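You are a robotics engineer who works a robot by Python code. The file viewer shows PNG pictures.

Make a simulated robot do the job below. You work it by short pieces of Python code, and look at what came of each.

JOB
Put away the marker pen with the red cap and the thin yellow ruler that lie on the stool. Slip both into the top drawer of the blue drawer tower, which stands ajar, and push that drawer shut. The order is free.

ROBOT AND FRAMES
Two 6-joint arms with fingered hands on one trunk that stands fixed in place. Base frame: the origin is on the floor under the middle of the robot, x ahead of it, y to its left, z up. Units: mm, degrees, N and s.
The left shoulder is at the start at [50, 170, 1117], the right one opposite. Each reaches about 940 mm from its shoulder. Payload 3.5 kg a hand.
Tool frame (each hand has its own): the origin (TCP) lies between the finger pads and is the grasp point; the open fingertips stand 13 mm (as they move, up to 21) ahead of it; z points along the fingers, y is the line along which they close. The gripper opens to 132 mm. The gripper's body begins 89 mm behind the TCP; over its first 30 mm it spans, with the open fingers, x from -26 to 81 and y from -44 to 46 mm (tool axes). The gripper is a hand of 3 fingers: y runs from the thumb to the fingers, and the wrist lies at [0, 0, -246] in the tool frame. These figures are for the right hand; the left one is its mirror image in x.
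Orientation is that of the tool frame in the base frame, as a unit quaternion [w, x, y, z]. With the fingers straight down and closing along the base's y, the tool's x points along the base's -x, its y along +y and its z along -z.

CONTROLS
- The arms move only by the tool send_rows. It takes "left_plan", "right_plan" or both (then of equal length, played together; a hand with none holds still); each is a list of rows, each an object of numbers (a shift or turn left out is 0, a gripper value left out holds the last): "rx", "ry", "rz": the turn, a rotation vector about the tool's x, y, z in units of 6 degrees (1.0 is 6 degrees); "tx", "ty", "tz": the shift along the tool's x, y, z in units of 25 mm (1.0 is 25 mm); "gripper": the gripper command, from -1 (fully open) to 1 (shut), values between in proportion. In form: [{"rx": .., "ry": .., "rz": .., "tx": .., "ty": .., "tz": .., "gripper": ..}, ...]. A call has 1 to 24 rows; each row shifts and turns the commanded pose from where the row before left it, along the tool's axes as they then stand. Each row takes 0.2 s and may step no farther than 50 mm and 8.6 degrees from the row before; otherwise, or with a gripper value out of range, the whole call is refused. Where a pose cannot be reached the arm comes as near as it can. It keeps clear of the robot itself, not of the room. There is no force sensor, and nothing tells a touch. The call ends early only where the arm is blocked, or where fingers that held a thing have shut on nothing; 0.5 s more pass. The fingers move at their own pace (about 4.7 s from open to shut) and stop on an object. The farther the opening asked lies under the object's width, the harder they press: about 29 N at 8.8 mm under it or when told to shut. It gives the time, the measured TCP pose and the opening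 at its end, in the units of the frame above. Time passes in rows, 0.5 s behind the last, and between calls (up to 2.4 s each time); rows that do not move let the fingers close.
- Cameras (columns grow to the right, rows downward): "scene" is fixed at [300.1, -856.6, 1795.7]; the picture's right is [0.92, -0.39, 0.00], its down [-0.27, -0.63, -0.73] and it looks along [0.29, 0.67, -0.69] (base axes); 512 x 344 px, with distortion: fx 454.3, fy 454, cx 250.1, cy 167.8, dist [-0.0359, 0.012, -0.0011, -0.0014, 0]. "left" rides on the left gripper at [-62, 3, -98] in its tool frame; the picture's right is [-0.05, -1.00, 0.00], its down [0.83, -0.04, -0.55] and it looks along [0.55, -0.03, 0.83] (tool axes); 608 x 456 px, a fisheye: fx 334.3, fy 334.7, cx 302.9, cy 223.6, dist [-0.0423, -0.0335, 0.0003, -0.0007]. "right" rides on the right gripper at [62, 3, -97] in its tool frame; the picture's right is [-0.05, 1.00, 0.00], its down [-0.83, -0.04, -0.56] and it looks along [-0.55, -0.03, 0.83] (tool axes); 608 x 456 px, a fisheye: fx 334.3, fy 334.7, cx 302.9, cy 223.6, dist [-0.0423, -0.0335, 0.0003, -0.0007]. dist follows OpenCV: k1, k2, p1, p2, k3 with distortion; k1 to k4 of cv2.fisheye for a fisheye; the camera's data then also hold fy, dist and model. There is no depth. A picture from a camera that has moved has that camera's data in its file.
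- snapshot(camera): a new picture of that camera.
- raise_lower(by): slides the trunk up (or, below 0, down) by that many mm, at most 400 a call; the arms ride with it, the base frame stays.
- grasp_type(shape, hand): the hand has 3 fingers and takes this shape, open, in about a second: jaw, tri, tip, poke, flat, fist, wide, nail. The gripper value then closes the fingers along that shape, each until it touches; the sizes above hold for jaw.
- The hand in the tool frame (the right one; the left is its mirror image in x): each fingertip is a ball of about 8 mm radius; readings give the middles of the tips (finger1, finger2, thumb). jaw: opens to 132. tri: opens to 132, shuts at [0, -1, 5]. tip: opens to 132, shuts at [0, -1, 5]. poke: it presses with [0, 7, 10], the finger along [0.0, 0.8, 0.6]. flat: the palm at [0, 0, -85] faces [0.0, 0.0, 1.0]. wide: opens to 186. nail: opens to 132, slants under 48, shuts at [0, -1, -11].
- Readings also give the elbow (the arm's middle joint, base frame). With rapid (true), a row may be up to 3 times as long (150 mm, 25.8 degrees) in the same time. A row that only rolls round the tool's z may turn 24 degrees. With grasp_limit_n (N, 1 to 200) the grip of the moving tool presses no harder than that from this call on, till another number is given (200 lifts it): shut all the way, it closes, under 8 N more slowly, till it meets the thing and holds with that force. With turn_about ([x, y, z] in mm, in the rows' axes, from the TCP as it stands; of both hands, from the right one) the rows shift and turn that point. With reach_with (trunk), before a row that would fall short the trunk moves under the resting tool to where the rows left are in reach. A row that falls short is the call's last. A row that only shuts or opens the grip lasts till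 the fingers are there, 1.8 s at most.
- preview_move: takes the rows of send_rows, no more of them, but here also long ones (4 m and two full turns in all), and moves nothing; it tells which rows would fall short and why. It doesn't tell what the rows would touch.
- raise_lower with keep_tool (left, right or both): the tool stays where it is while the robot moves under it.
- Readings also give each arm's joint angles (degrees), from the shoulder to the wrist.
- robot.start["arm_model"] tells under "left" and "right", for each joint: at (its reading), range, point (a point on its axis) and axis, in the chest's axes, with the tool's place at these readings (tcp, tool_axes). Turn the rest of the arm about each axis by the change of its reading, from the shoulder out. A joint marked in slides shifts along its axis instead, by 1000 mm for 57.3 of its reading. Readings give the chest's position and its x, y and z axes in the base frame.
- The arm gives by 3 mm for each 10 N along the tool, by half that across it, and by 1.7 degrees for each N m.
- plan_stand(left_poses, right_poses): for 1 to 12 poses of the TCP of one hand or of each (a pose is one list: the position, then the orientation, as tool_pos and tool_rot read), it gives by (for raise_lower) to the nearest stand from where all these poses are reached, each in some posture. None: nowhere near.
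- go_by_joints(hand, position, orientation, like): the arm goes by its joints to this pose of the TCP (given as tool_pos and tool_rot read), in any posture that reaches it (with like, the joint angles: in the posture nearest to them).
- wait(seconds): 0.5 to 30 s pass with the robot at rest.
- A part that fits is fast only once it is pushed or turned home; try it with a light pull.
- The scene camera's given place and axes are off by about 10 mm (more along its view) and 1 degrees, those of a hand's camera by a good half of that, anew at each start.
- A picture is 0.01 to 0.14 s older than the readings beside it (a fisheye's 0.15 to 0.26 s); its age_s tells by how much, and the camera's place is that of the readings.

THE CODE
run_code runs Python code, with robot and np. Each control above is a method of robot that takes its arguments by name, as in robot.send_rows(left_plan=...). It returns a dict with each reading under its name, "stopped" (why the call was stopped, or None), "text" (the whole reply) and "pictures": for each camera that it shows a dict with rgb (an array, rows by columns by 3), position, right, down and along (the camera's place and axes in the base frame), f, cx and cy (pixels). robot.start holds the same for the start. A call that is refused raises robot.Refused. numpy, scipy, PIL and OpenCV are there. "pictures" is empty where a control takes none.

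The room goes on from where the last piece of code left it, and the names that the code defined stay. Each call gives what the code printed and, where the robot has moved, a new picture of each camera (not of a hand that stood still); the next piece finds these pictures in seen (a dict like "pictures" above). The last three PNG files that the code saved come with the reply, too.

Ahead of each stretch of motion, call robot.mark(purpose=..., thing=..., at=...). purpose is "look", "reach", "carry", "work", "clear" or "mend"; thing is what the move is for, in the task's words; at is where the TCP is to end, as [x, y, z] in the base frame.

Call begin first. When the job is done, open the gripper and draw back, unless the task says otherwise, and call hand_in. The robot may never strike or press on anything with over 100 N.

Request:
begin()

```text
The code runs in /workdir/runs/start0.
time: 0.0
left_tool_pos: [589.2, 293.7, 1069.5]
left_tool_rot: [-0.001, 0.0, 1.0, 0.0]
left_width: 131.7
left_shape: jaw
left_fingertips: [[-12.0, 73.7, 5.6], [12.1, 73.9, 4.4], [-0.6, -74.7, 3.8]]
left_joint angles: [13.0, 110.0, 0.0, 9.5, 0.0, -110.0, 77.0]
left_elbow: [494.9, 273.8, 1282.9]
right_tool_pos: [621.3, -170.3, 1039.9]
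right_tool_rot: [-0.001, 0.0, 1.0, 0.0]
right_width: 132.2
right_shape: jaw
right_fingertips: [[11.5, 73.7, 5.0], [-12.1, 73.8, 6.1], [-0.1, -75.5, 4.6]]
right_joint angles: [0.1, 106.8, 0.0, 10.1, 0.0, -106.8, -90.1]
right_elbow: [521.8, -169.7, 1259.7]
trunk travel left (down, up): [-602.0, 108.0]
chest position: [0.2, 1.0, 1115.8]
chest axes: [[1.0, -0.0002, -0.001], [0.0002, 1.0, -0.0002], [0.001, 0.0002, 1.0]]
at 0 s; pictures: scene, right, left
```

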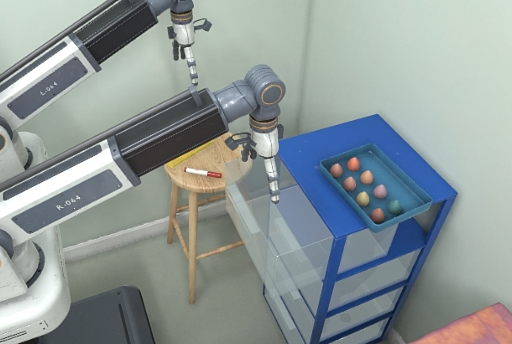

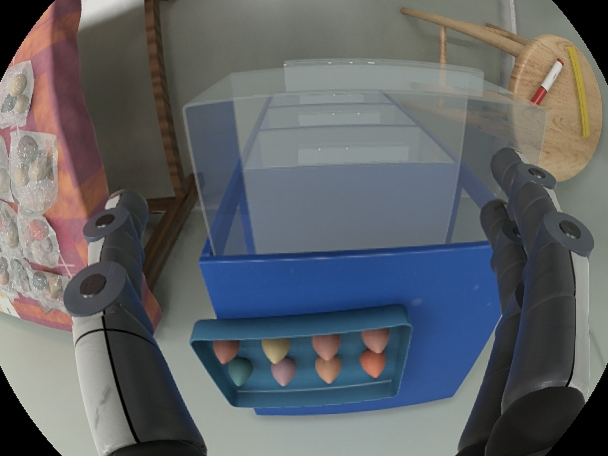

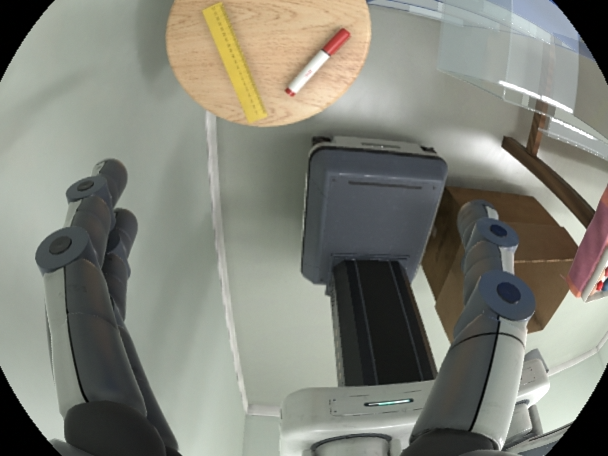

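```python
import cv2, json
from PIL import Image
s=robot.start
print(s.keys())
for k,p in s['pictures'].items():
    print(k,{a:b for a,b in p.items() if a!='rgb'})
    Image.fromarray(p['rgb']).resize((p['rgb'].shape[1]*3,p['rgb'].shape[0]*3),Image.BICUBIC).save(f'{k}0.png')
print(s['arm_model'])
print([m for m in dir(robot) if not m.startswith('_')])
```

```text
dict_keys(['stopped', 'text', 'time', 'left_tool_pos', 'left_tool_rot', 'left_width', 'left_shape', 'left_fingertips', 'left_joint angles', 'left_elbow', 'right_tool_pos', 'right_tool_rot', 'right_width', 'right_shape', 'right_fingertips', 'right_joint angles', 'right_elbow', 'trunk travel left (down, up)', 'chest position', 'chest axes', 'pictures', 'arm_model'])
scene {'position': array([ 300.1, -856.6, 1795.7]), 'right': array([ 0.9191, -0.3941,  0.    ]), 'down': array([-0.2702, -0.6301, -0.728 ]), 'along': array([ 0.2869,  0.669 , -0.6856]), 'f': 454.3, 'cx': 250.1, 'cy': 167.8, 'fy': 454.0, 'dist': array([-0.0359,  0.012 , -0.0011, -0.0014,  0.    ]), 'model': 'radial', 'age_s': 0.124}
right {'position': array([ 559.6, -166.7, 1141.1]), 'right': array([5.230e-02, 9.986e-01, 7.000e-04]), 'down': array([ 0.832 , -0.044 ,  0.5531]), 'along': array([ 0.5524, -0.0283, -0.8331]), 'f': 334.3, 'cx': 302.9, 'cy': 223.6, 'fy': 334.7, 'dist': array([-0.0423, -0.0335,  0.0003, -0.0007]), 'model': 'fisheye', 'age_s': 0.187}
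left {'position': array([ 651.3,  298.2, 1167.8]), 'right': array([ 5.060e-02, -9.987e-01, -4.000e-04]), 'down': array([-0.8298, -0.0423,  0.5565]), 'along': array([-0.5557, -0.0278, -0.8309]), 'f': 334.3, 'cx': 302.9, 'cy': 223.6, 'fy': 334.7, 'dist': array([-0.0423, -0.0335,  0.0003, -0.0007]), 'model': 'fisheye', 'age_s': 0.178}
{'left': {'at': [12.98, 109.98, 0.0, 9.54, 0.0, -109.98, 77.01], 'range': [[-107.0, 107.0], [38.0, 138.0], [0.0, 0.0], [0.0, 16.0], [-164.0, 164.0], [-115.0, 115.0], [-172.0, 172.0]], 'point': [[49.0, 169.8, -129.2], [48.8, 169.8, 0.8], [323.5, 233.1, 103.6], [494.3, 272.5, 167.6], [494.3, 272.5, 167.6], [585.8, 293.6, 201.8], [585.9, 293.6, 136.8]], 'axis': [[-0.001, -0.0002, 1.0], [0.2246, -0.9745, 0.0001], [0.0, 0.0, 0.0], [0.9155, 0.211, 0.3427], [-0.9155, -0.211, -0.3427], [0.2246, -0.9745, 0.0], [-0.001, -0.0002, 1.0]], 'slides': [False, False, False, True, False, False, False], 'tcp': [586.0, 293.6, -44.5], 'tool_axes': [[-1.0, 0.0002, -0.001], [0.0002, 1.0, 0.0002], [0.001, 0.0002, -1.0]]}, 'right': {'at': [0.12, 106.76, 0.0, 10.05, 0.0, -106.76, -90.1], 'range': [[-107.0, 107.0], [38.0, 138.0], [0.0, 0.0], [0.0, 16.0], [-164.0, 164.0], [-115.0, 115.0], [-172.0, 172.0]], 'point': [[49.0, -170.2, -129.2], [48.8, -170.2, 0.8], [336.0, -170.8, 87.6], [523.1, -171.2, 144.1], [523.1, -171.2, 144.1], [618.8, -171.4, 173.1], [618.8, -171.4, 108.1]], 'axis': [[0.001, 0.0002, -1.0], [-0.002, -1.0, -0.0002], [0.0, 0.0, 0.0], [0.9572, -0.002, 0.2894], [0.9572, -0.002, 0.2894], [-0.0021, -1.0, -0.0001], [0.001, 0.0001, -1.0]], 'slides': [False, False, False, True, False, False, False], 'tcp': [619.0, -171.3, -73.3], 'tool_axes': [[-1.0, 0.0003, -0.001], [0.0003, 1.0, 0.0001], [0.001, 0.0001, -1.0]]}}
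['Refused', 'start']
at 0 s; pictures: scene0.png, right0.png, left0.png
```

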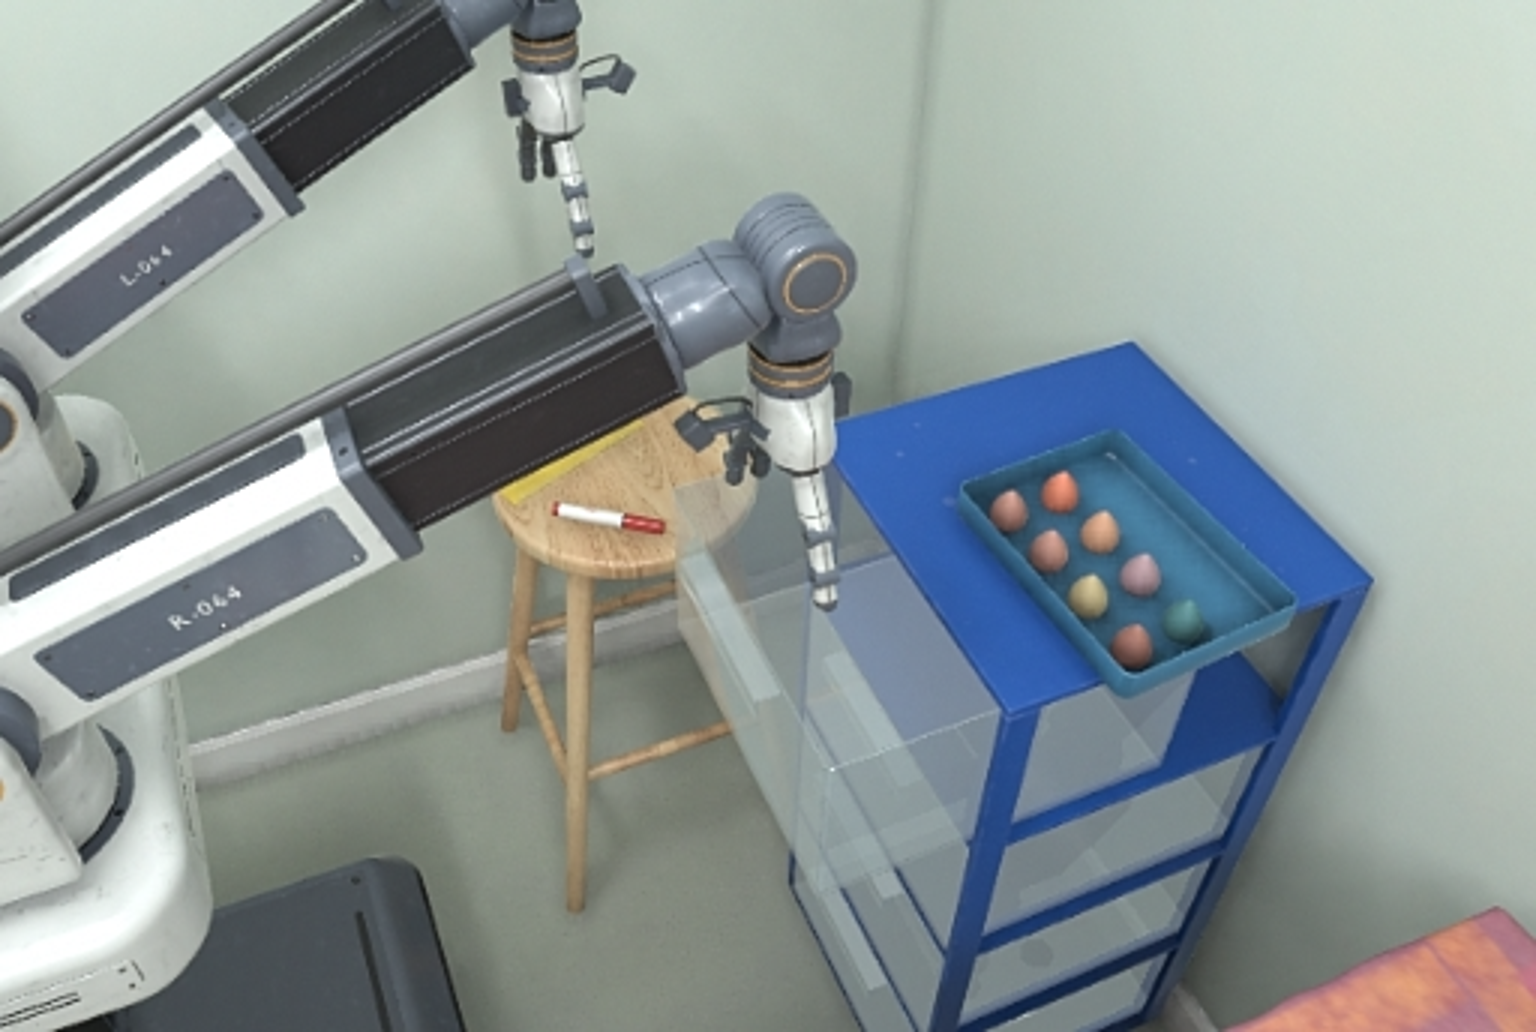

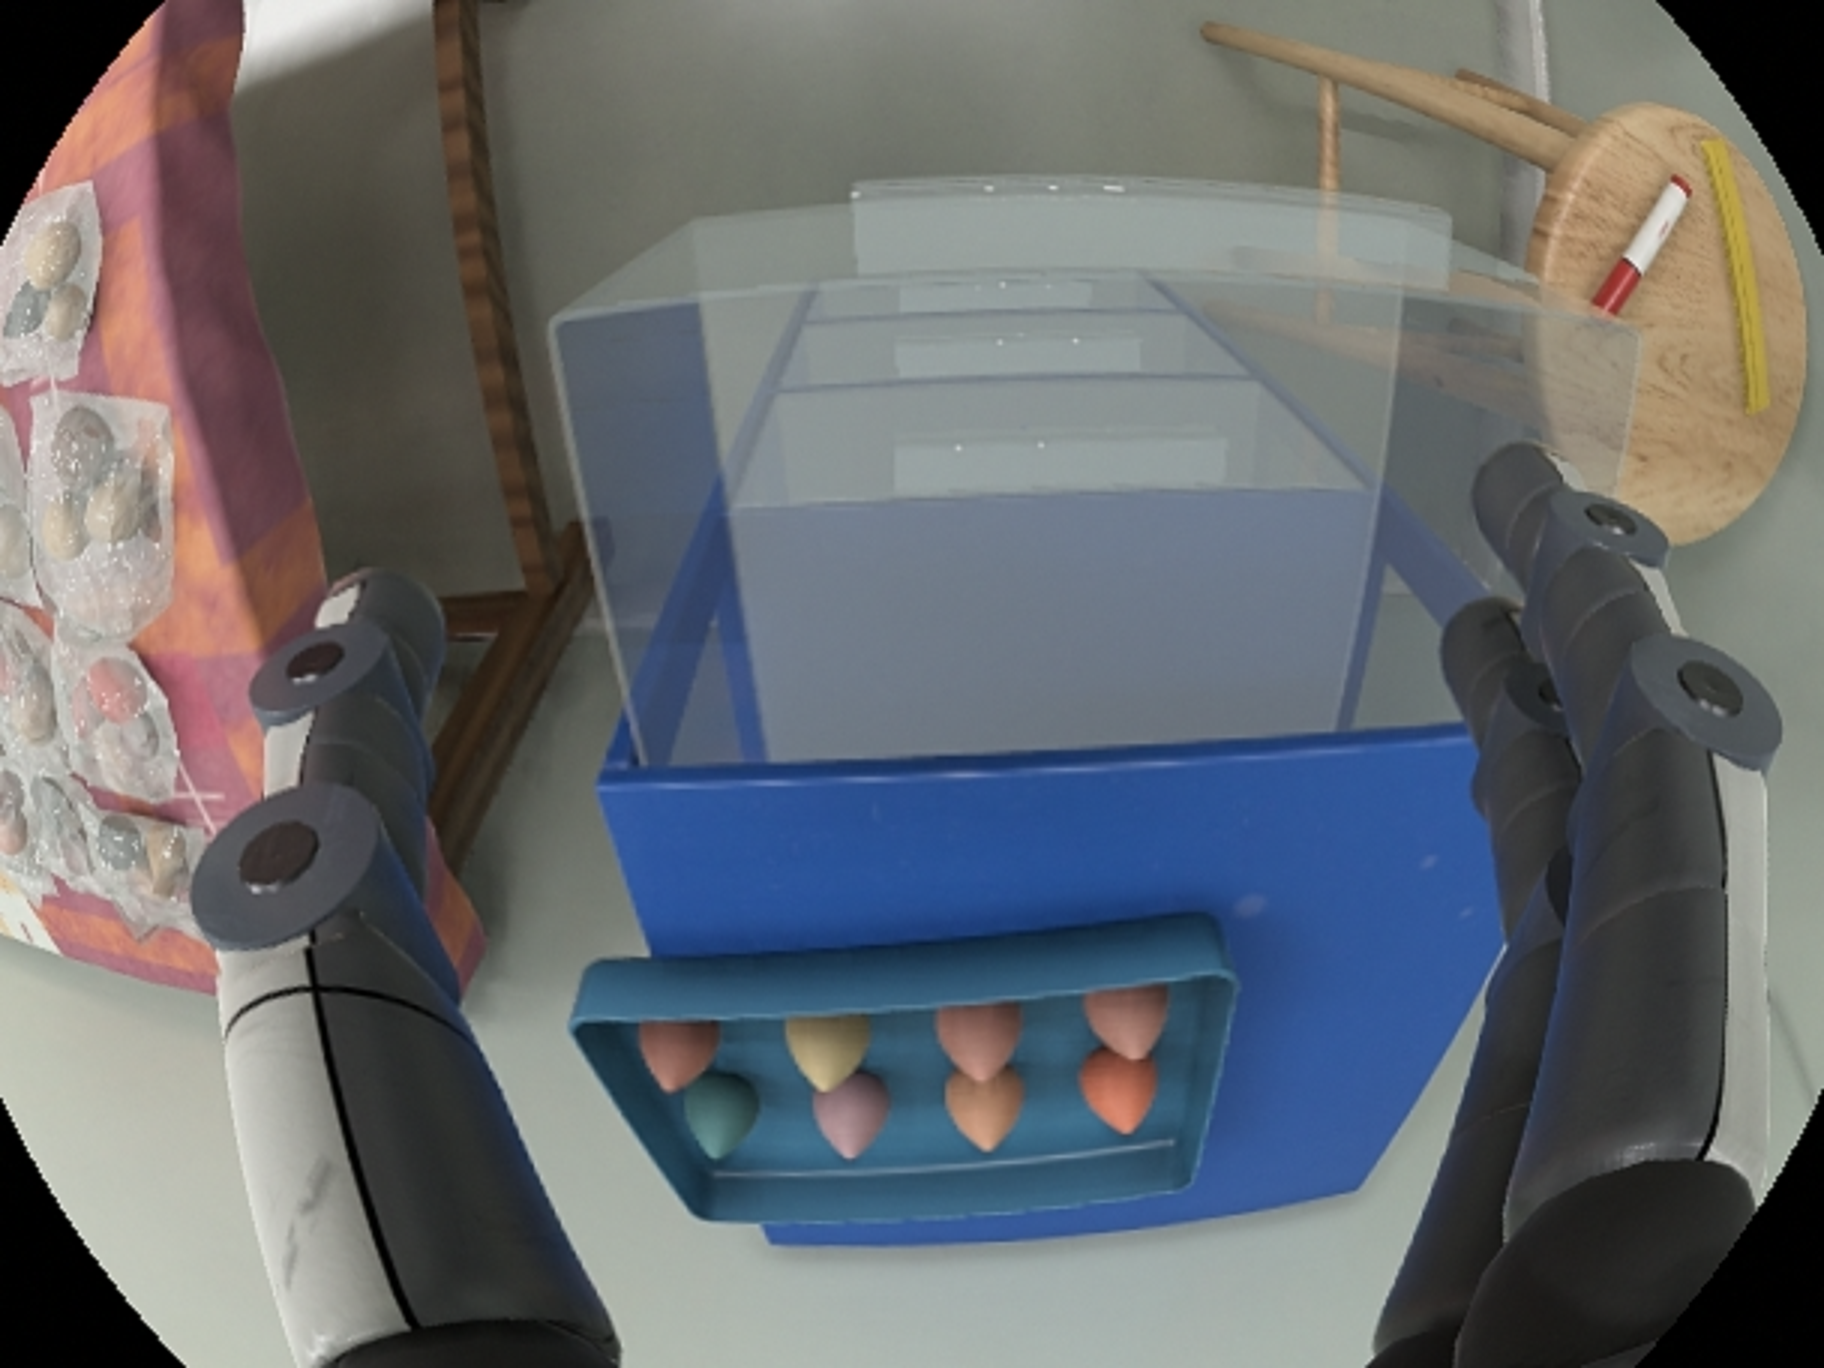

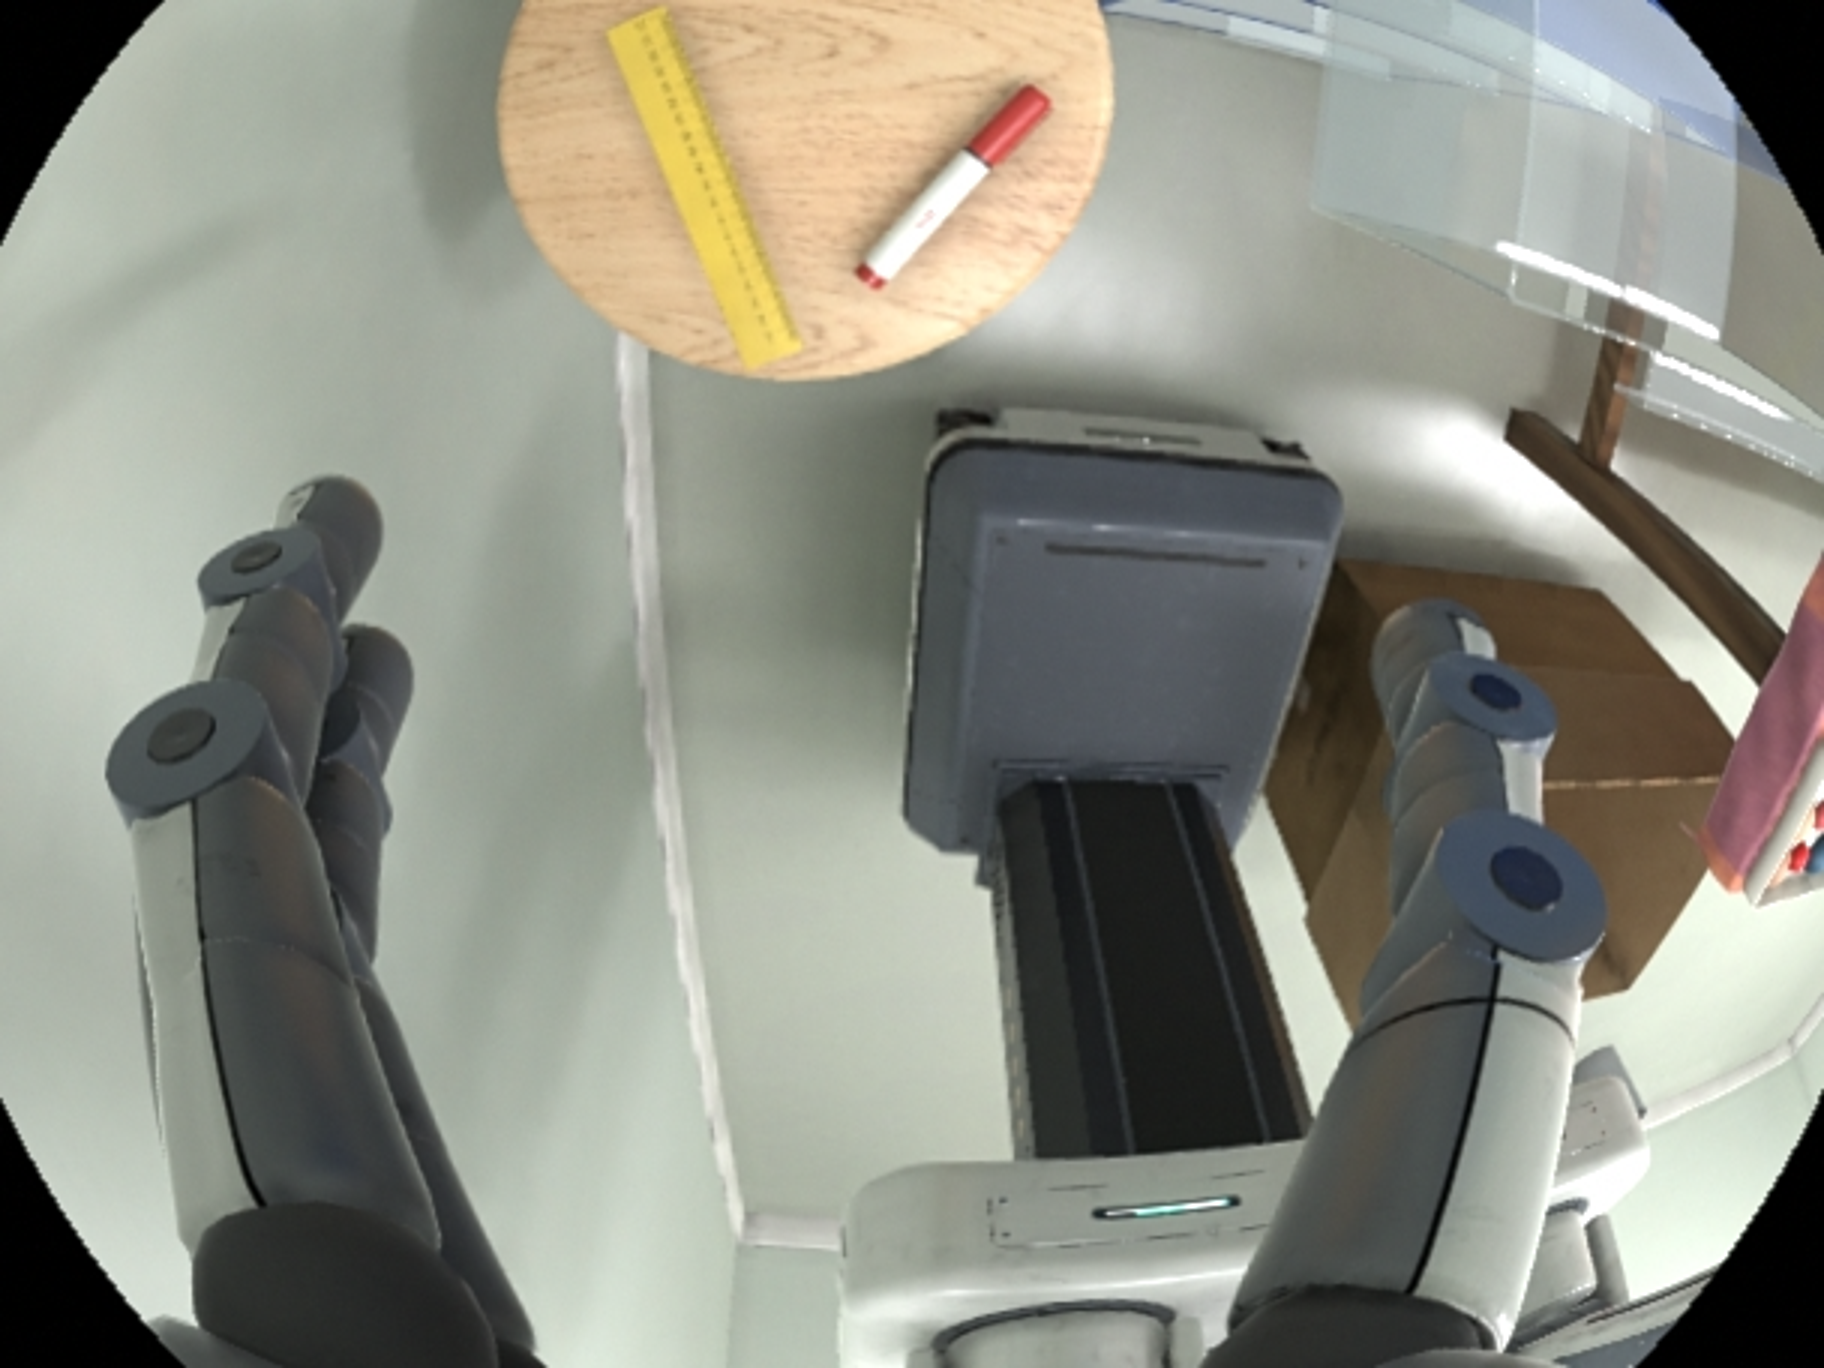

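```python
from scipy.spatial.transform import Rotation as Rot
P0=s['pictures']
def Kof(p): return np.array([[p['f'],0,p['cx']],[0,p['fy'],p['cy']],[0,0,1.]])
def Rof(p):
    M=np.stack([p['right'],p['down'],p['along']],1)
    u,_,v=np.linalg.svd(M); return u@v
def ray(p,uv):
    pt=np.array(uv,float).reshape(1,1,2)
    if p['model']=='fisheye': n=cv2.fisheye.undistortPoints(pt,Kof(p),np.array(p['dist'],float))
    else: n=cv2.undistortPoints(pt,Kof(p),np.array(p['dist'],float))
    d=Rof(p)@np.array([n[0,0,0],n[0,0,1],1.]); return np.array(p['position'],float),d/np.linalg.norm(d)
def proj(p,X):
    X=np.atleast_2d(np.array(X,float)); c=(X-p['position'])@Rof(p)
    if p['model']=='fisheye': uv,_=cv2.fisheye.projectPoints(c.reshape(-1,1,3),np.zeros(3),np.zeros(3),Kof(p),np.array(p['dist'],float))
    else: uv,_=cv2.projectPoints(c.reshape(-1,1,3),np.zeros(3),np.zeros(3),Kof(p),np.array(p['dist'],float))
    return uv.reshape(-1,2)
def tri(obs):
    A=np.zeros((3,3));b=np.zeros(3);rs=[ray(p,uv) for p,uv in obs]
    for o,d in rs:
        M=np.eye(3)-np.outer(d,d);A+=M;b+=M@o
    X=np.linalg.solve(A,b)
    return X.round(1),[round(float(np.linalg.norm(np.cross(X-o,d))),1) for o,d in rs]
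def onz(p,uv,z):
    o,d=ray(p,uv); return (o+d*(z-o[2])/d[2])
def d3(u,v,k=3): return ((u+.5)/k-.5,(v+.5)/k-.5)
def crop(p,box,k,name,grid=10):
    x0,y0,x1,y1=box
    im=cv2.resize(p['rgb'][y0:y1,x0:x1],None,fx=k,fy=k,interpolation=cv2.INTER_CUBIC).copy()
    if grid:
        for x in range((x0//grid+1)*grid,x1,grid):
            X=int((x-x0+.5)*k); cv2.line(im,(X,0),(X,8),(255,0,255),1); cv2.putText(im,str(x),(X-12,20),0,.4,(255,0,255),1)
        for y in range((y0//grid+1)*grid,y1,grid):
            Y=int((y-y0+.5)*k); cv2.line(im,(0,Y),(8,Y),(255,0,255),1); cv2.putText(im,str(y),(10,Y+4),0,.4,(255,0,255),1)
    Image.fromarray(im).save(name)
S,R,L=P0['scene'],P0['right'],P0['left']
print('pen tail',tri([(S,d3(555,509)),(R,d3(1682,182)),(L,d3(868,279))]))
print('pen capjoint',tri([(S,d3(623,521)),(R,d3(1632,266)),(L,d3(979,157))]))
print('pen cap end',tri([(S,d3(665,527)),(L,d3(1040,93))]))
print('ruler near a',tri([(S,d3(515,505)),(R,d3(1701,143)),(L,d3(803,347))]))
print('ruler near b',tri([(R,d3(1724,140)),(L,d3(749,369))]))
print('ruler far a',tri([(R,d3(1747,413)),(L,d3(665,8))]))
print('ruler far b',tri([(R,d3(1770,409)),(L,d3(607,34))]))
print('tower front right top',tri([(S,d3(1003,712)),(R,d3(600,782))]))
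print('tower back right top',tri([(S,d3(1374,579)),(R,d3(770,1245))]))
print('tower back left top',tri([(S,d3(1132,342)),(R,d3(1358,1190))]))
print('drawer front right top',tri([(S,d3(832,768)),(R,d3(553,322))]))
print('drawer front left top',tri([(S,d3(677,489)),(R,d3(1638,326))]))
crop(S,(200,130,400,344),6,'a.png')
crop(R,(160,30,400,290),5,'b.png')
crop(R,(380,10,608,260),5,'c.png')
```

```text
pen tail (array([547.6, 313.9, 670.8]), [9.0, 10.4, 4.2])
pen capjoint (array([615.5, 263. , 671.8]), [7.9, 9.3, 3.2])
pen cap end (array([656.8, 236.7, 680.2]), [1.9, 1.9])
ruler near a (array([508.5, 346.9, 662.9]), [9.4, 9.5, 3.7])
ruler near b (array([493.1, 377.4, 650.9]), [2.8, 2.8])
ruler far a (array([697. , 424.2, 652.6]), [3.0, 3.0])
ruler far b (array([686.3, 453.3, 656.6]), [1.3, 1.3])
tower front right top (array([ 773.8, -285.7,  883.1]), [2.3, 2.3])
tower back right top (array([1174.5, -288.6,  881.2]), [1.8, 1.8])
tower back left top (array([1186.5,  115.2,  874.2]), [2.8, 2.8])
drawer front right top (array([ 618.3, -271.9,  872. ]), [4.6, 4.6])
drawer front left top (array([589.3, -17.7, 979.9]), [1.1, 1.1])
at 0 s; pictures: a.png, b.png, c.png
```

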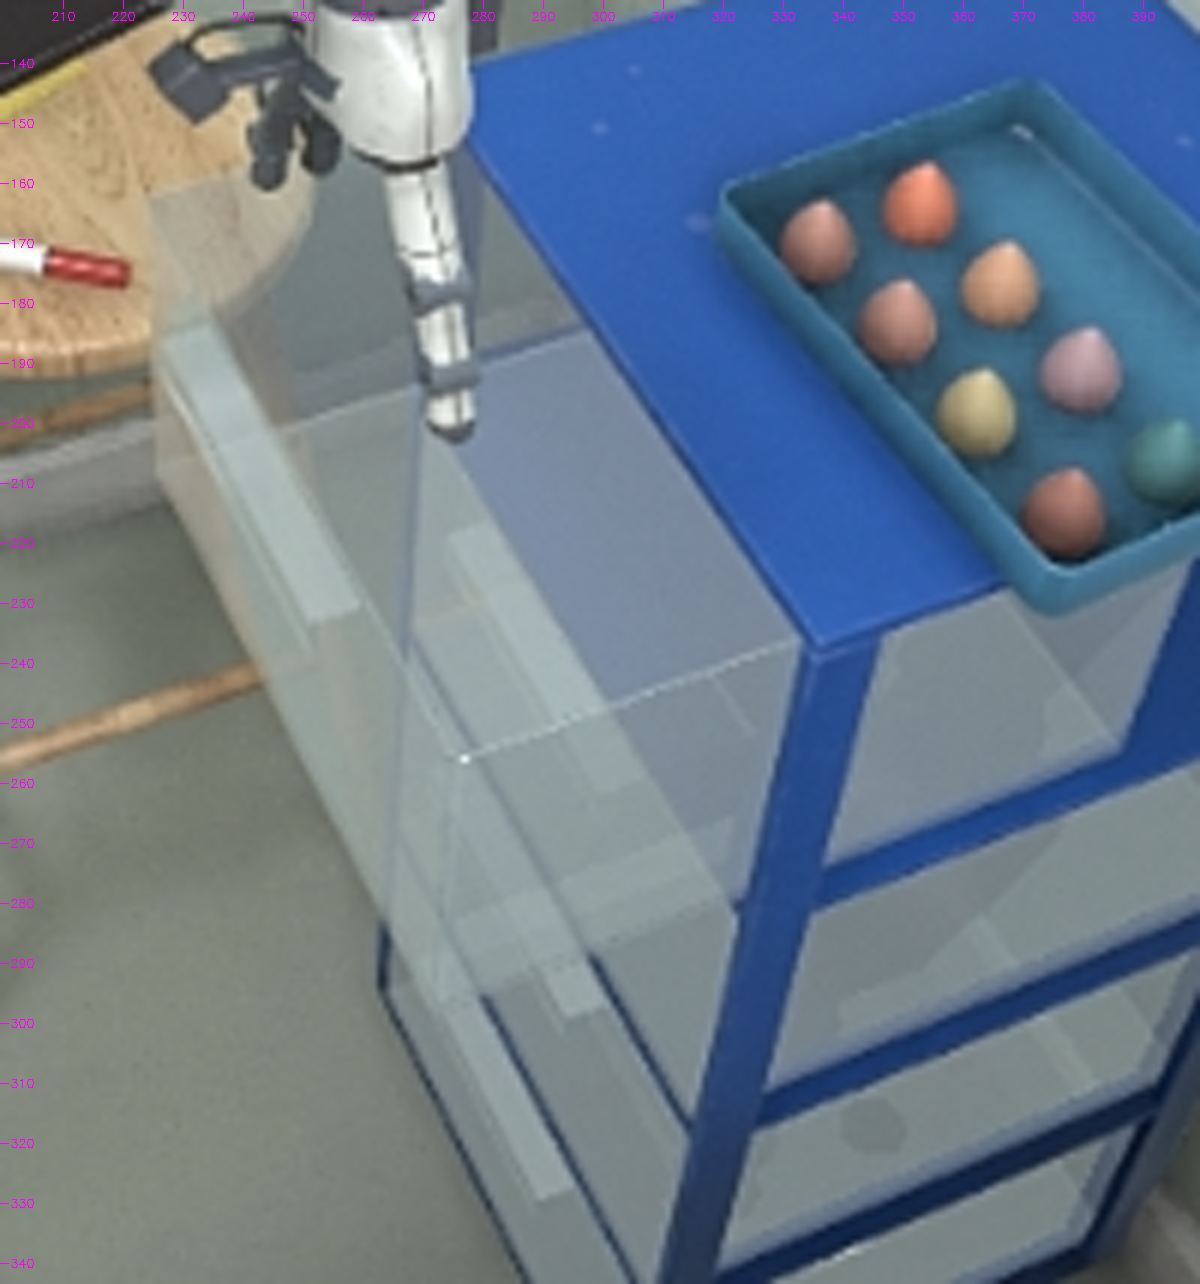

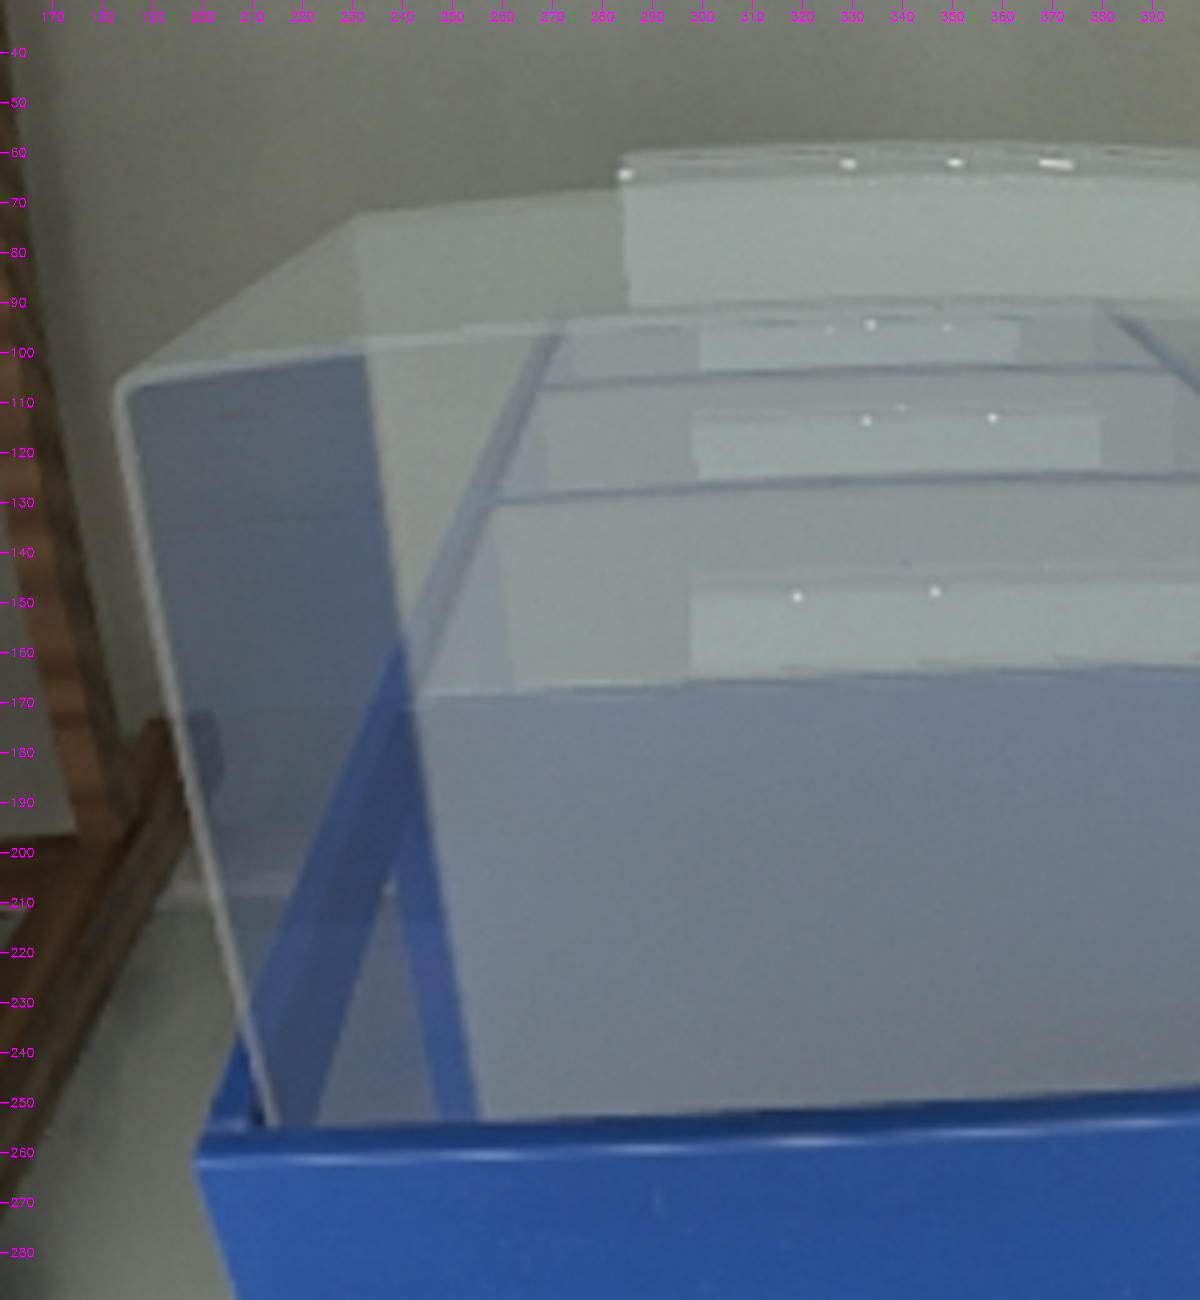

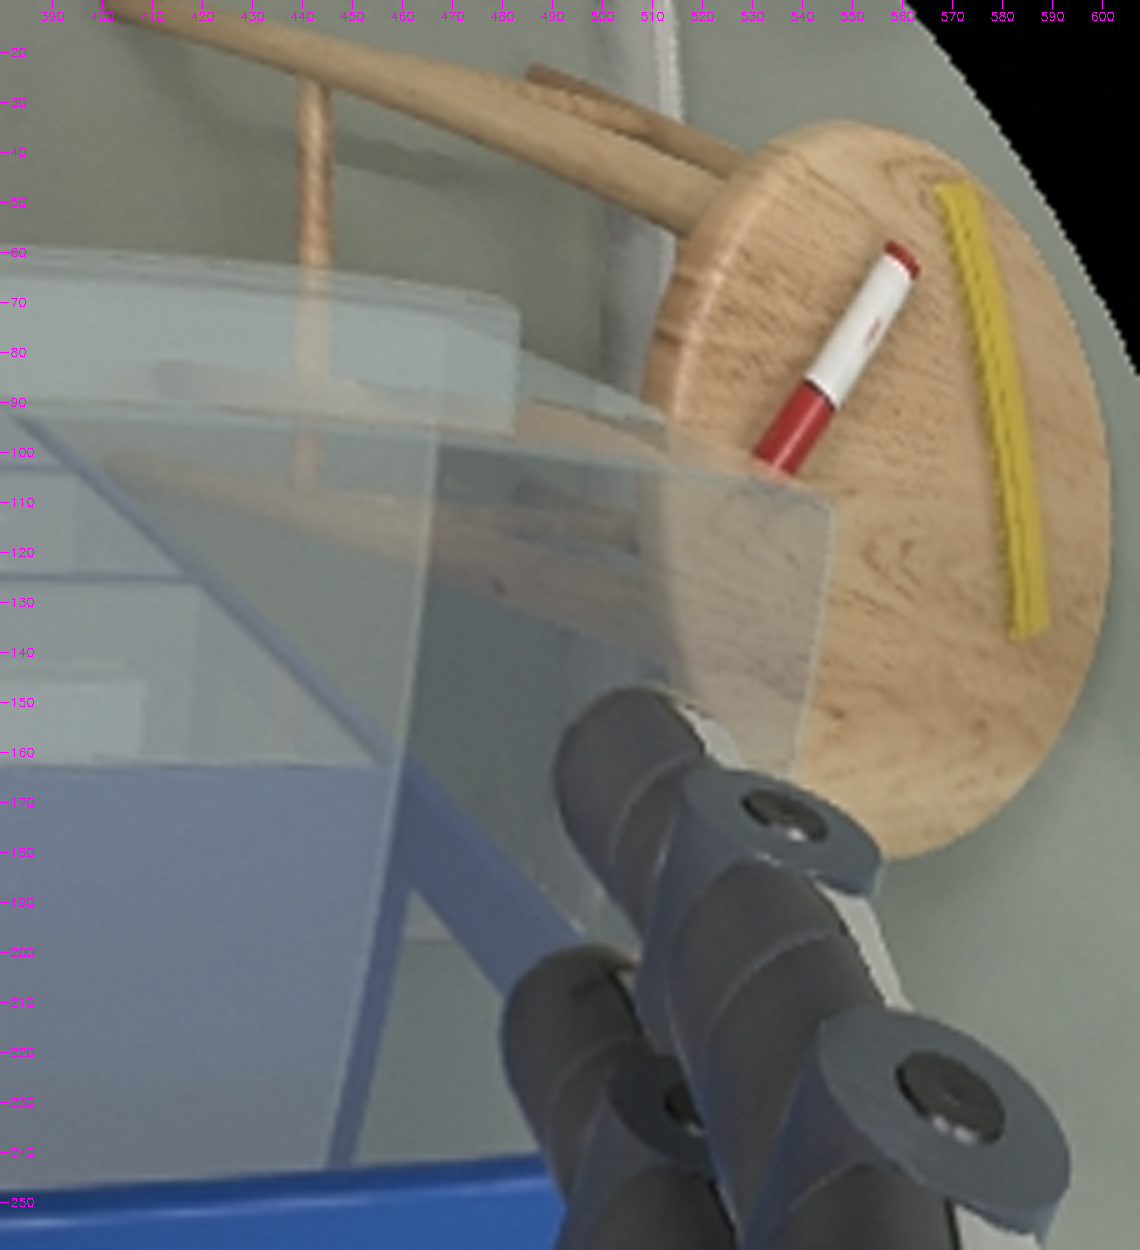

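```python
from scipy.spatial.transform import Slerp
for z in (650,660):
    print(z,'pen',onz(L,d3(868,279),z+9).round(1),onz(L,d3(1040,93),z+9).round(1))
    print(z,'ruler',[onz(L,d3(*q),z+2).round(1) for q in [(803,347),(749,369),(665,8),(607,34)]])
print('drawer top corners',onz(R,(183.5,106.5),870).round(1),onz(R,(546,110),870).round(1),onz(S,(224.5,163),870).round(1),onz(S,(277,256),870).round(1))
print('drawer bottom right front',tri([(S,(272,297)),(R,(230.5,72.5))]))
print('handle',tri([(S,(251.5,233)),(R,(284,64))]),tri([(S,(226,186)),(R,(483,72))]))
def q2R(q): return Rot.from_quat([q[1],q[2],q[3],q[0]])
def R2q(r): x,y,z,w=r.as_quat(); return [w,x,y,z]
DOWN=Rot.from_matrix(np.diag([-1.,1,-1]))
def yawR(psi): return Rot.from_euler('z',psi,degrees=True)*DOWN
def gw(w): return float(np.clip(1-2*w/132,-1,1))
def rows_from(p0,r0,poses,grips=None):
    rows=[];p=np.array(p0,float);r=r0
    for i,(p1,r1) in enumerate(poses):
        t=r.inv().apply(np.array(p1,float)-p)/25; w=np.degrees((r.inv()*r1).as_rotvec())/6
        row=dict(tx=float(t[0]),ty=float(t[1]),tz=float(t[2]),rx=float(w[0]),ry=float(w[1]),rz=float(w[2]))
        if grips is not None:
            g=grips[i] if isinstance(grips,(list,tuple)) else grips
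            if g is not None: row['gripper']=g
        rows.append(row);p=np.array(p1,float);r=r1
    return rows
def ease(n):
    t=np.arange(1,n+1)/n; return 0.5*t+0.5*(3*t**2-2*t**3)
def line(p0,r0,p1,r1,n):
    sl=Slerp([0,1],Rot.concatenate([r0,r1]));p0=np.array(p0,float);p1=np.array(p1,float)
    return [(p0+(p1-p0)*e,sl(min(e,1))) for e in ease(n)]
def pose(res,h): return np.array(res[h+'_tool_pos'],float),q2R(res[h+'_tool_rot'])
def show(res):
    print('stopped',res['stopped'],'t',res['time'])
    for h in('left','right'):
        p,r=pose(res,h); print(h,p,'rot',np.degrees((r*DOWN.inv()).as_rotvec()).round(1),'w',res[h+'_width'],res[h+'_fingertips'],res[h+'_joint angles'])
    print('chest',res['chest position'])
pl,rl=pose(s,'left');pr,rr=pose(s,'right')
lp=rows_from(pl,rl,line(pl,rl,[600,277,790],yawR(-36),12),gw(50))
rp=rows_from(pr,rr,line(pr,rr,[530,-340,1040],rr,12))
print(robot.preview_move(left_plan=lp,right_plan=rp)['text'])
print(robot.plan_stand(left_poses=[[600,277,655]+R2q(yawR(-36)),[595,400,655]+R2q(yawR(22)),[700,0,690]+R2q(yawR(-90)),[680,-115,690]+R2q(yawR(-90)),[680,-115,930]+R2q(yawR(-90))])['text'])
```

```text
650 pen [549.5 314.5 659. ] [655.1 234.6 659. ]
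650 ruler [array([509.4, 347.7, 652. ]), array([496.4, 376.6, 652. ]), array([700. , 423.8, 652. ]), array([687.9, 454.4, 652. ])]
660 pen [551.5 314.1 669. ] [655.1 235.9 669. ]
660 ruler [array([512.1, 346.7, 662. ]), array([499.4, 375.1, 662. ]), array([699. , 421.4, 662. ]), array([687.2, 451.4, 662. ])]
drawer top corners [ 613.6 -272.   870. ] [612.   82.5 870. ] [625.1  96.4 870. ] [ 623.3 -271.5  870. ]
drawer bottom right front (array([ 613.9, -269.8,  680.6]), [3.5, 3.5])
handle (array([ 589.3, -183.5,  874.9]), [3.1, 3.1]) (array([583. , -28.1, 905.1]), [0.5, 0.5])
every row is in reach
left fingertips at the last pose, as now bent (base frame): [[651.0, 330.0, 787.0], [632.0, 344.0, 787.0], [554.0, 216.0, 788.0]]
right fingertips at the last pose, as now bent (base frame): [[517.0, -267.0, 1037.0], [541.0, -267.0, 1037.0], [529.0, -416.0, 1038.0]]
by: None
at 0 s; pictures: scene
```

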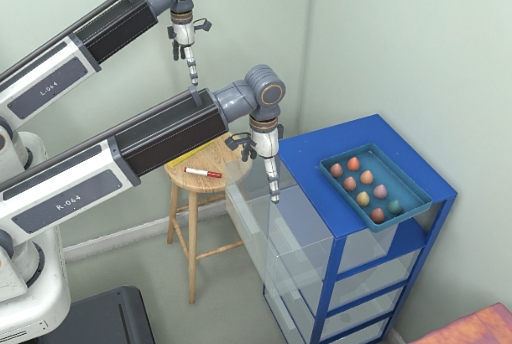

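```python
def leanR(psi,pitch): return Rot.from_euler('y',-pitch,degrees=True)*yawR(psi)   # fingers point forward by pitch
print(leanR(-90,10).as_matrix().round(2))
for nm,P,r in [('pen',[600,277,655],yawR(-36)),('ruler',[598,400,655],yawR(22)),('penplace',[725,-10,695],leanR(-90,9)),('penabove',[690,-10,930],leanR(-90,9)),('rulerplace',[680,-45,690],yawR(-90)),('rulerabove',[685,-45,930],yawR(-90)),('push0',[560,-90,840],leanR(0,40)),('push1',[760,-90,840],leanR(0,40))]:
    print(nm,robot.plan_stand(left_poses=[P+R2q(r)])['text'])
print('wall',onz(L,d3(650,380),0),onz(L,d3(700,900),0))
```

```text
[[-0.    0.98  0.17]
 [ 1.    0.    0.  ]
 [-0.    0.17 -0.98]]
pen by: -200.0
ruler by: -200.0
penplace by: None
penabove by: 0.0
rulerplace by: None
rulerabove by: None
push0 by: 0.0
push1 by: -200.0
wall [286.14739562 601.03433375   0.        ] [-621.55522503  596.94140677    0.        ]
at 0 s; pictures: scene
```

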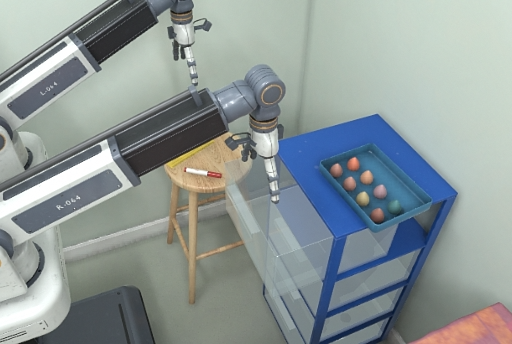

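```python
def pv(poses,h='left',start=None):
    p,r=start if start else pose(s,h)
    return robot.preview_move(**{h+'_plan':rows_from(p,r,poses)})['text']
print(pv([([600,277,790],yawR(-36)),([600,277,655],yawR(-36))]));print()
print(pv([([598,400,790],yawR(22)),([598,400,655],yawR(22))]));print()
def pv2(poses):
    rp=rows_from(pr,rr,[([530,-340,1040],rr)]*len(poses))
    return robot.preview_move(left_plan=rows_from(pl,rl,poses),right_plan=rp)['text']
print(pv2([(pl,rl),([690,-10,930],leanR(-90,9)),([725,-10,695],leanR(-90,9))]));print()
print(pv2([(pl,rl),([685,-45,930],leanR(-90,0)),([680,-45,690],leanR(-90,0))]));print()
print(pv2([(pl,rl),([560,-90,840],leanR(0,40)),([760,-90,840],leanR(0,40))]));print()
```

```text
every row is in reach
left fingertips at the last pose, as now bent (base frame): [[652.0, 330.0, 652.0], [633.0, 344.0, 652.0], [555.0, 216.0, 652.0]]

every row is in reach
left fingertips at the last pose, as now bent (base frame): [[580.0, 473.0, 651.0], [558.0, 464.0, 651.0], [625.0, 331.0, 653.0]]

every row is in reach
left fingertips at the last pose, as now bent (base frame): [[798.0, -22.0, 704.0], [798.0, 2.0, 704.0], [650.0, -10.0, 681.0]]
right fingertips at the last pose, as now bent (base frame): [[517.0, -267.0, 1037.0], [541.0, -267.0, 1037.0], [529.0, -416.0, 1038.0]]

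every row is in reach
left fingertips at the last pose, as now bent (base frame): [[753.0, -57.0, 687.0], [753.0, -33.0, 687.0], [604.0, -45.0, 688.0]]
right fingertips at the last pose, as now bent (base frame): [[517.0, -267.0, 1037.0], [541.0, -267.0, 1037.0], [529.0, -416.0, 1038.0]]

every row is in reach
left fingertips at the last pose, as now bent (base frame): [[771.0, -16.0, 846.0], [752.0, -16.0, 830.0], [761.0, -165.0, 839.0]]
right fingertips at the last pose, as now bent (base frame): [[517.0, -267.0, 1037.0], [541.0, -267.0, 1037.0], [529.0, -416.0, 1038.0]]
at 0 s; pictures: scene
```

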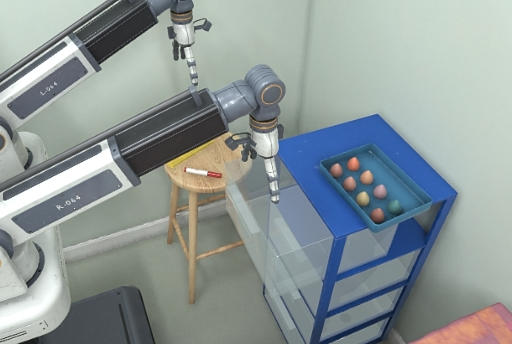

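```python
robot.mark(purpose='reach',thing='marker pen with the red cap',at=[602,275,760])
g=robot.grasp_type(shape='nail',hand='left'); show(g)
cmd={'left':(np.array([602,275,760.]),yawR(-37)),'right':(np.array([530,-340,1040.]),rr)}
lp=rows_from(pl,rl,line(pl,rl,*cmd['left'],13),gw(36))
rp=rows_from(pr,rr,line(pr,rr,*cmd['right'],13))
res=robot.send_rows(left_plan=lp,right_plan=rp); show(res); print(res['text'])
```

```text
stopped None t 0.9
left [ 589.1  294.1 1069.8] rot [0.  0.1 0. ] w 131.7 [[-12.0, 73.7, 5.6], [12.1, 73.9, 4.4], [-0.6, -74.7, 3.8]] [13.0, 110.0, 0.0, 9.6, 0.0, -110.1, 77.0]
right [ 621.2 -170.1 1040.2] rot [0.  0.1 0. ] w 132.2 [[11.5, 73.7, 5.0], [-12.1, 73.8, 6.1], [-0.1, -75.5, 4.6]] [0.1, 106.8, 0.0, 10.1, 0.0, -106.8, -90.1]
chest [0.2, 1.0, 1115.8]
stopped None t 4.8
left [601.  276.  761.6] rot [ -0.2  -0.2 -37. ] w 35.5 [[-12.1, 24.7, -11.4], [11.8, 25.1, -11.5], [-0.1, -27.1, -11.5]] [11.0, 79.1, 0.0, 8.6, 0.3, -79.0, 41.9]
right [ 528.7 -342.3 1041.7] rot [0.  0.1 0. ] w 132.2 [[11.5, 73.7, 5.0], [-12.1, 73.8, 6.1], [-0.1, -75.5, 4.6]] [19.7, 108.8, 0.0, 6.7, 0.0, -108.8, -109.7]
chest [0.1, 0.7, 1115.8]
time: 4.8
left_tool_pos: [601.0, 276.0, 761.6]
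left_tool_rot: [0.002, 0.317, 0.948, -0.002]
left_width: 35.5
left_shape: nail
left_fingertips: [[-12.1, 24.7, -11.4], [11.8, 25.1, -11.5], [-0.1, -27.1, -11.5]]
left_joint angles: [11.0, 79.1, 0.0, 8.6, 0.3, -79.0, 41.9]
left_elbow: [502.1, 259.2, 1027.6]
right_tool_pos: [528.7, -342.3, 1041.7]
right_tool_rot: [-0.001, 0.0, 1.0, 0.0]
right_width: 132.2
right_shape: jaw
right_fingertips: [[11.5, 73.7, 5.0], [-12.1, 73.8, 6.1], [-0.1, -75.5, 4.6]]
right_joint angles: [19.7, 108.8, 0.0, 6.7, 0.0, -108.8, -109.7]
right_elbow: [437.7, -311.0, 1256.0]
left joints allow a turn about the tool's z of: [210.0, -130.0]
right joints allow a turn about the tool's z of: [280.0, -60.0]
trunk travel left (down, up): [-602.0, 108.0]
chest position: [0.1, 0.7, 1115.8]
chest axes: [[1.0, 0.0, -0.001], [0.0, 1.0, 0.0001], [0.001, -0.0001, 1.0]]
at 5 s; pictures: scene, right, left
```

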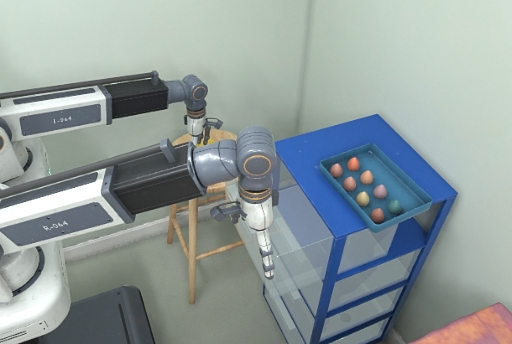

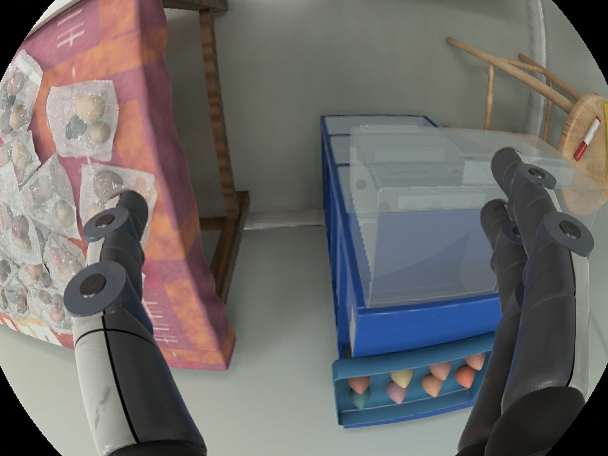

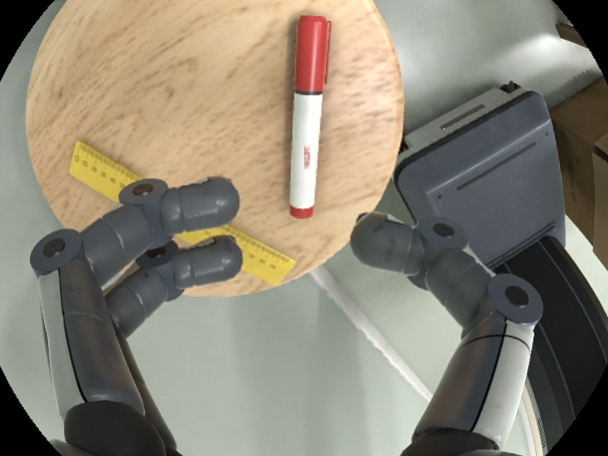

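```python
L1,R1,S1=seen['left'],seen['right'],seen['scene']; res1=res
crop(L,(195,0,365,130),8,'a.png')
crop(L1,(255,0,365,230),6,'b.png')
crop(L1,(55,125,310,300),6,'c.png')
```

```text
at 5 s; pictures: a.png, b.png, c.png
```

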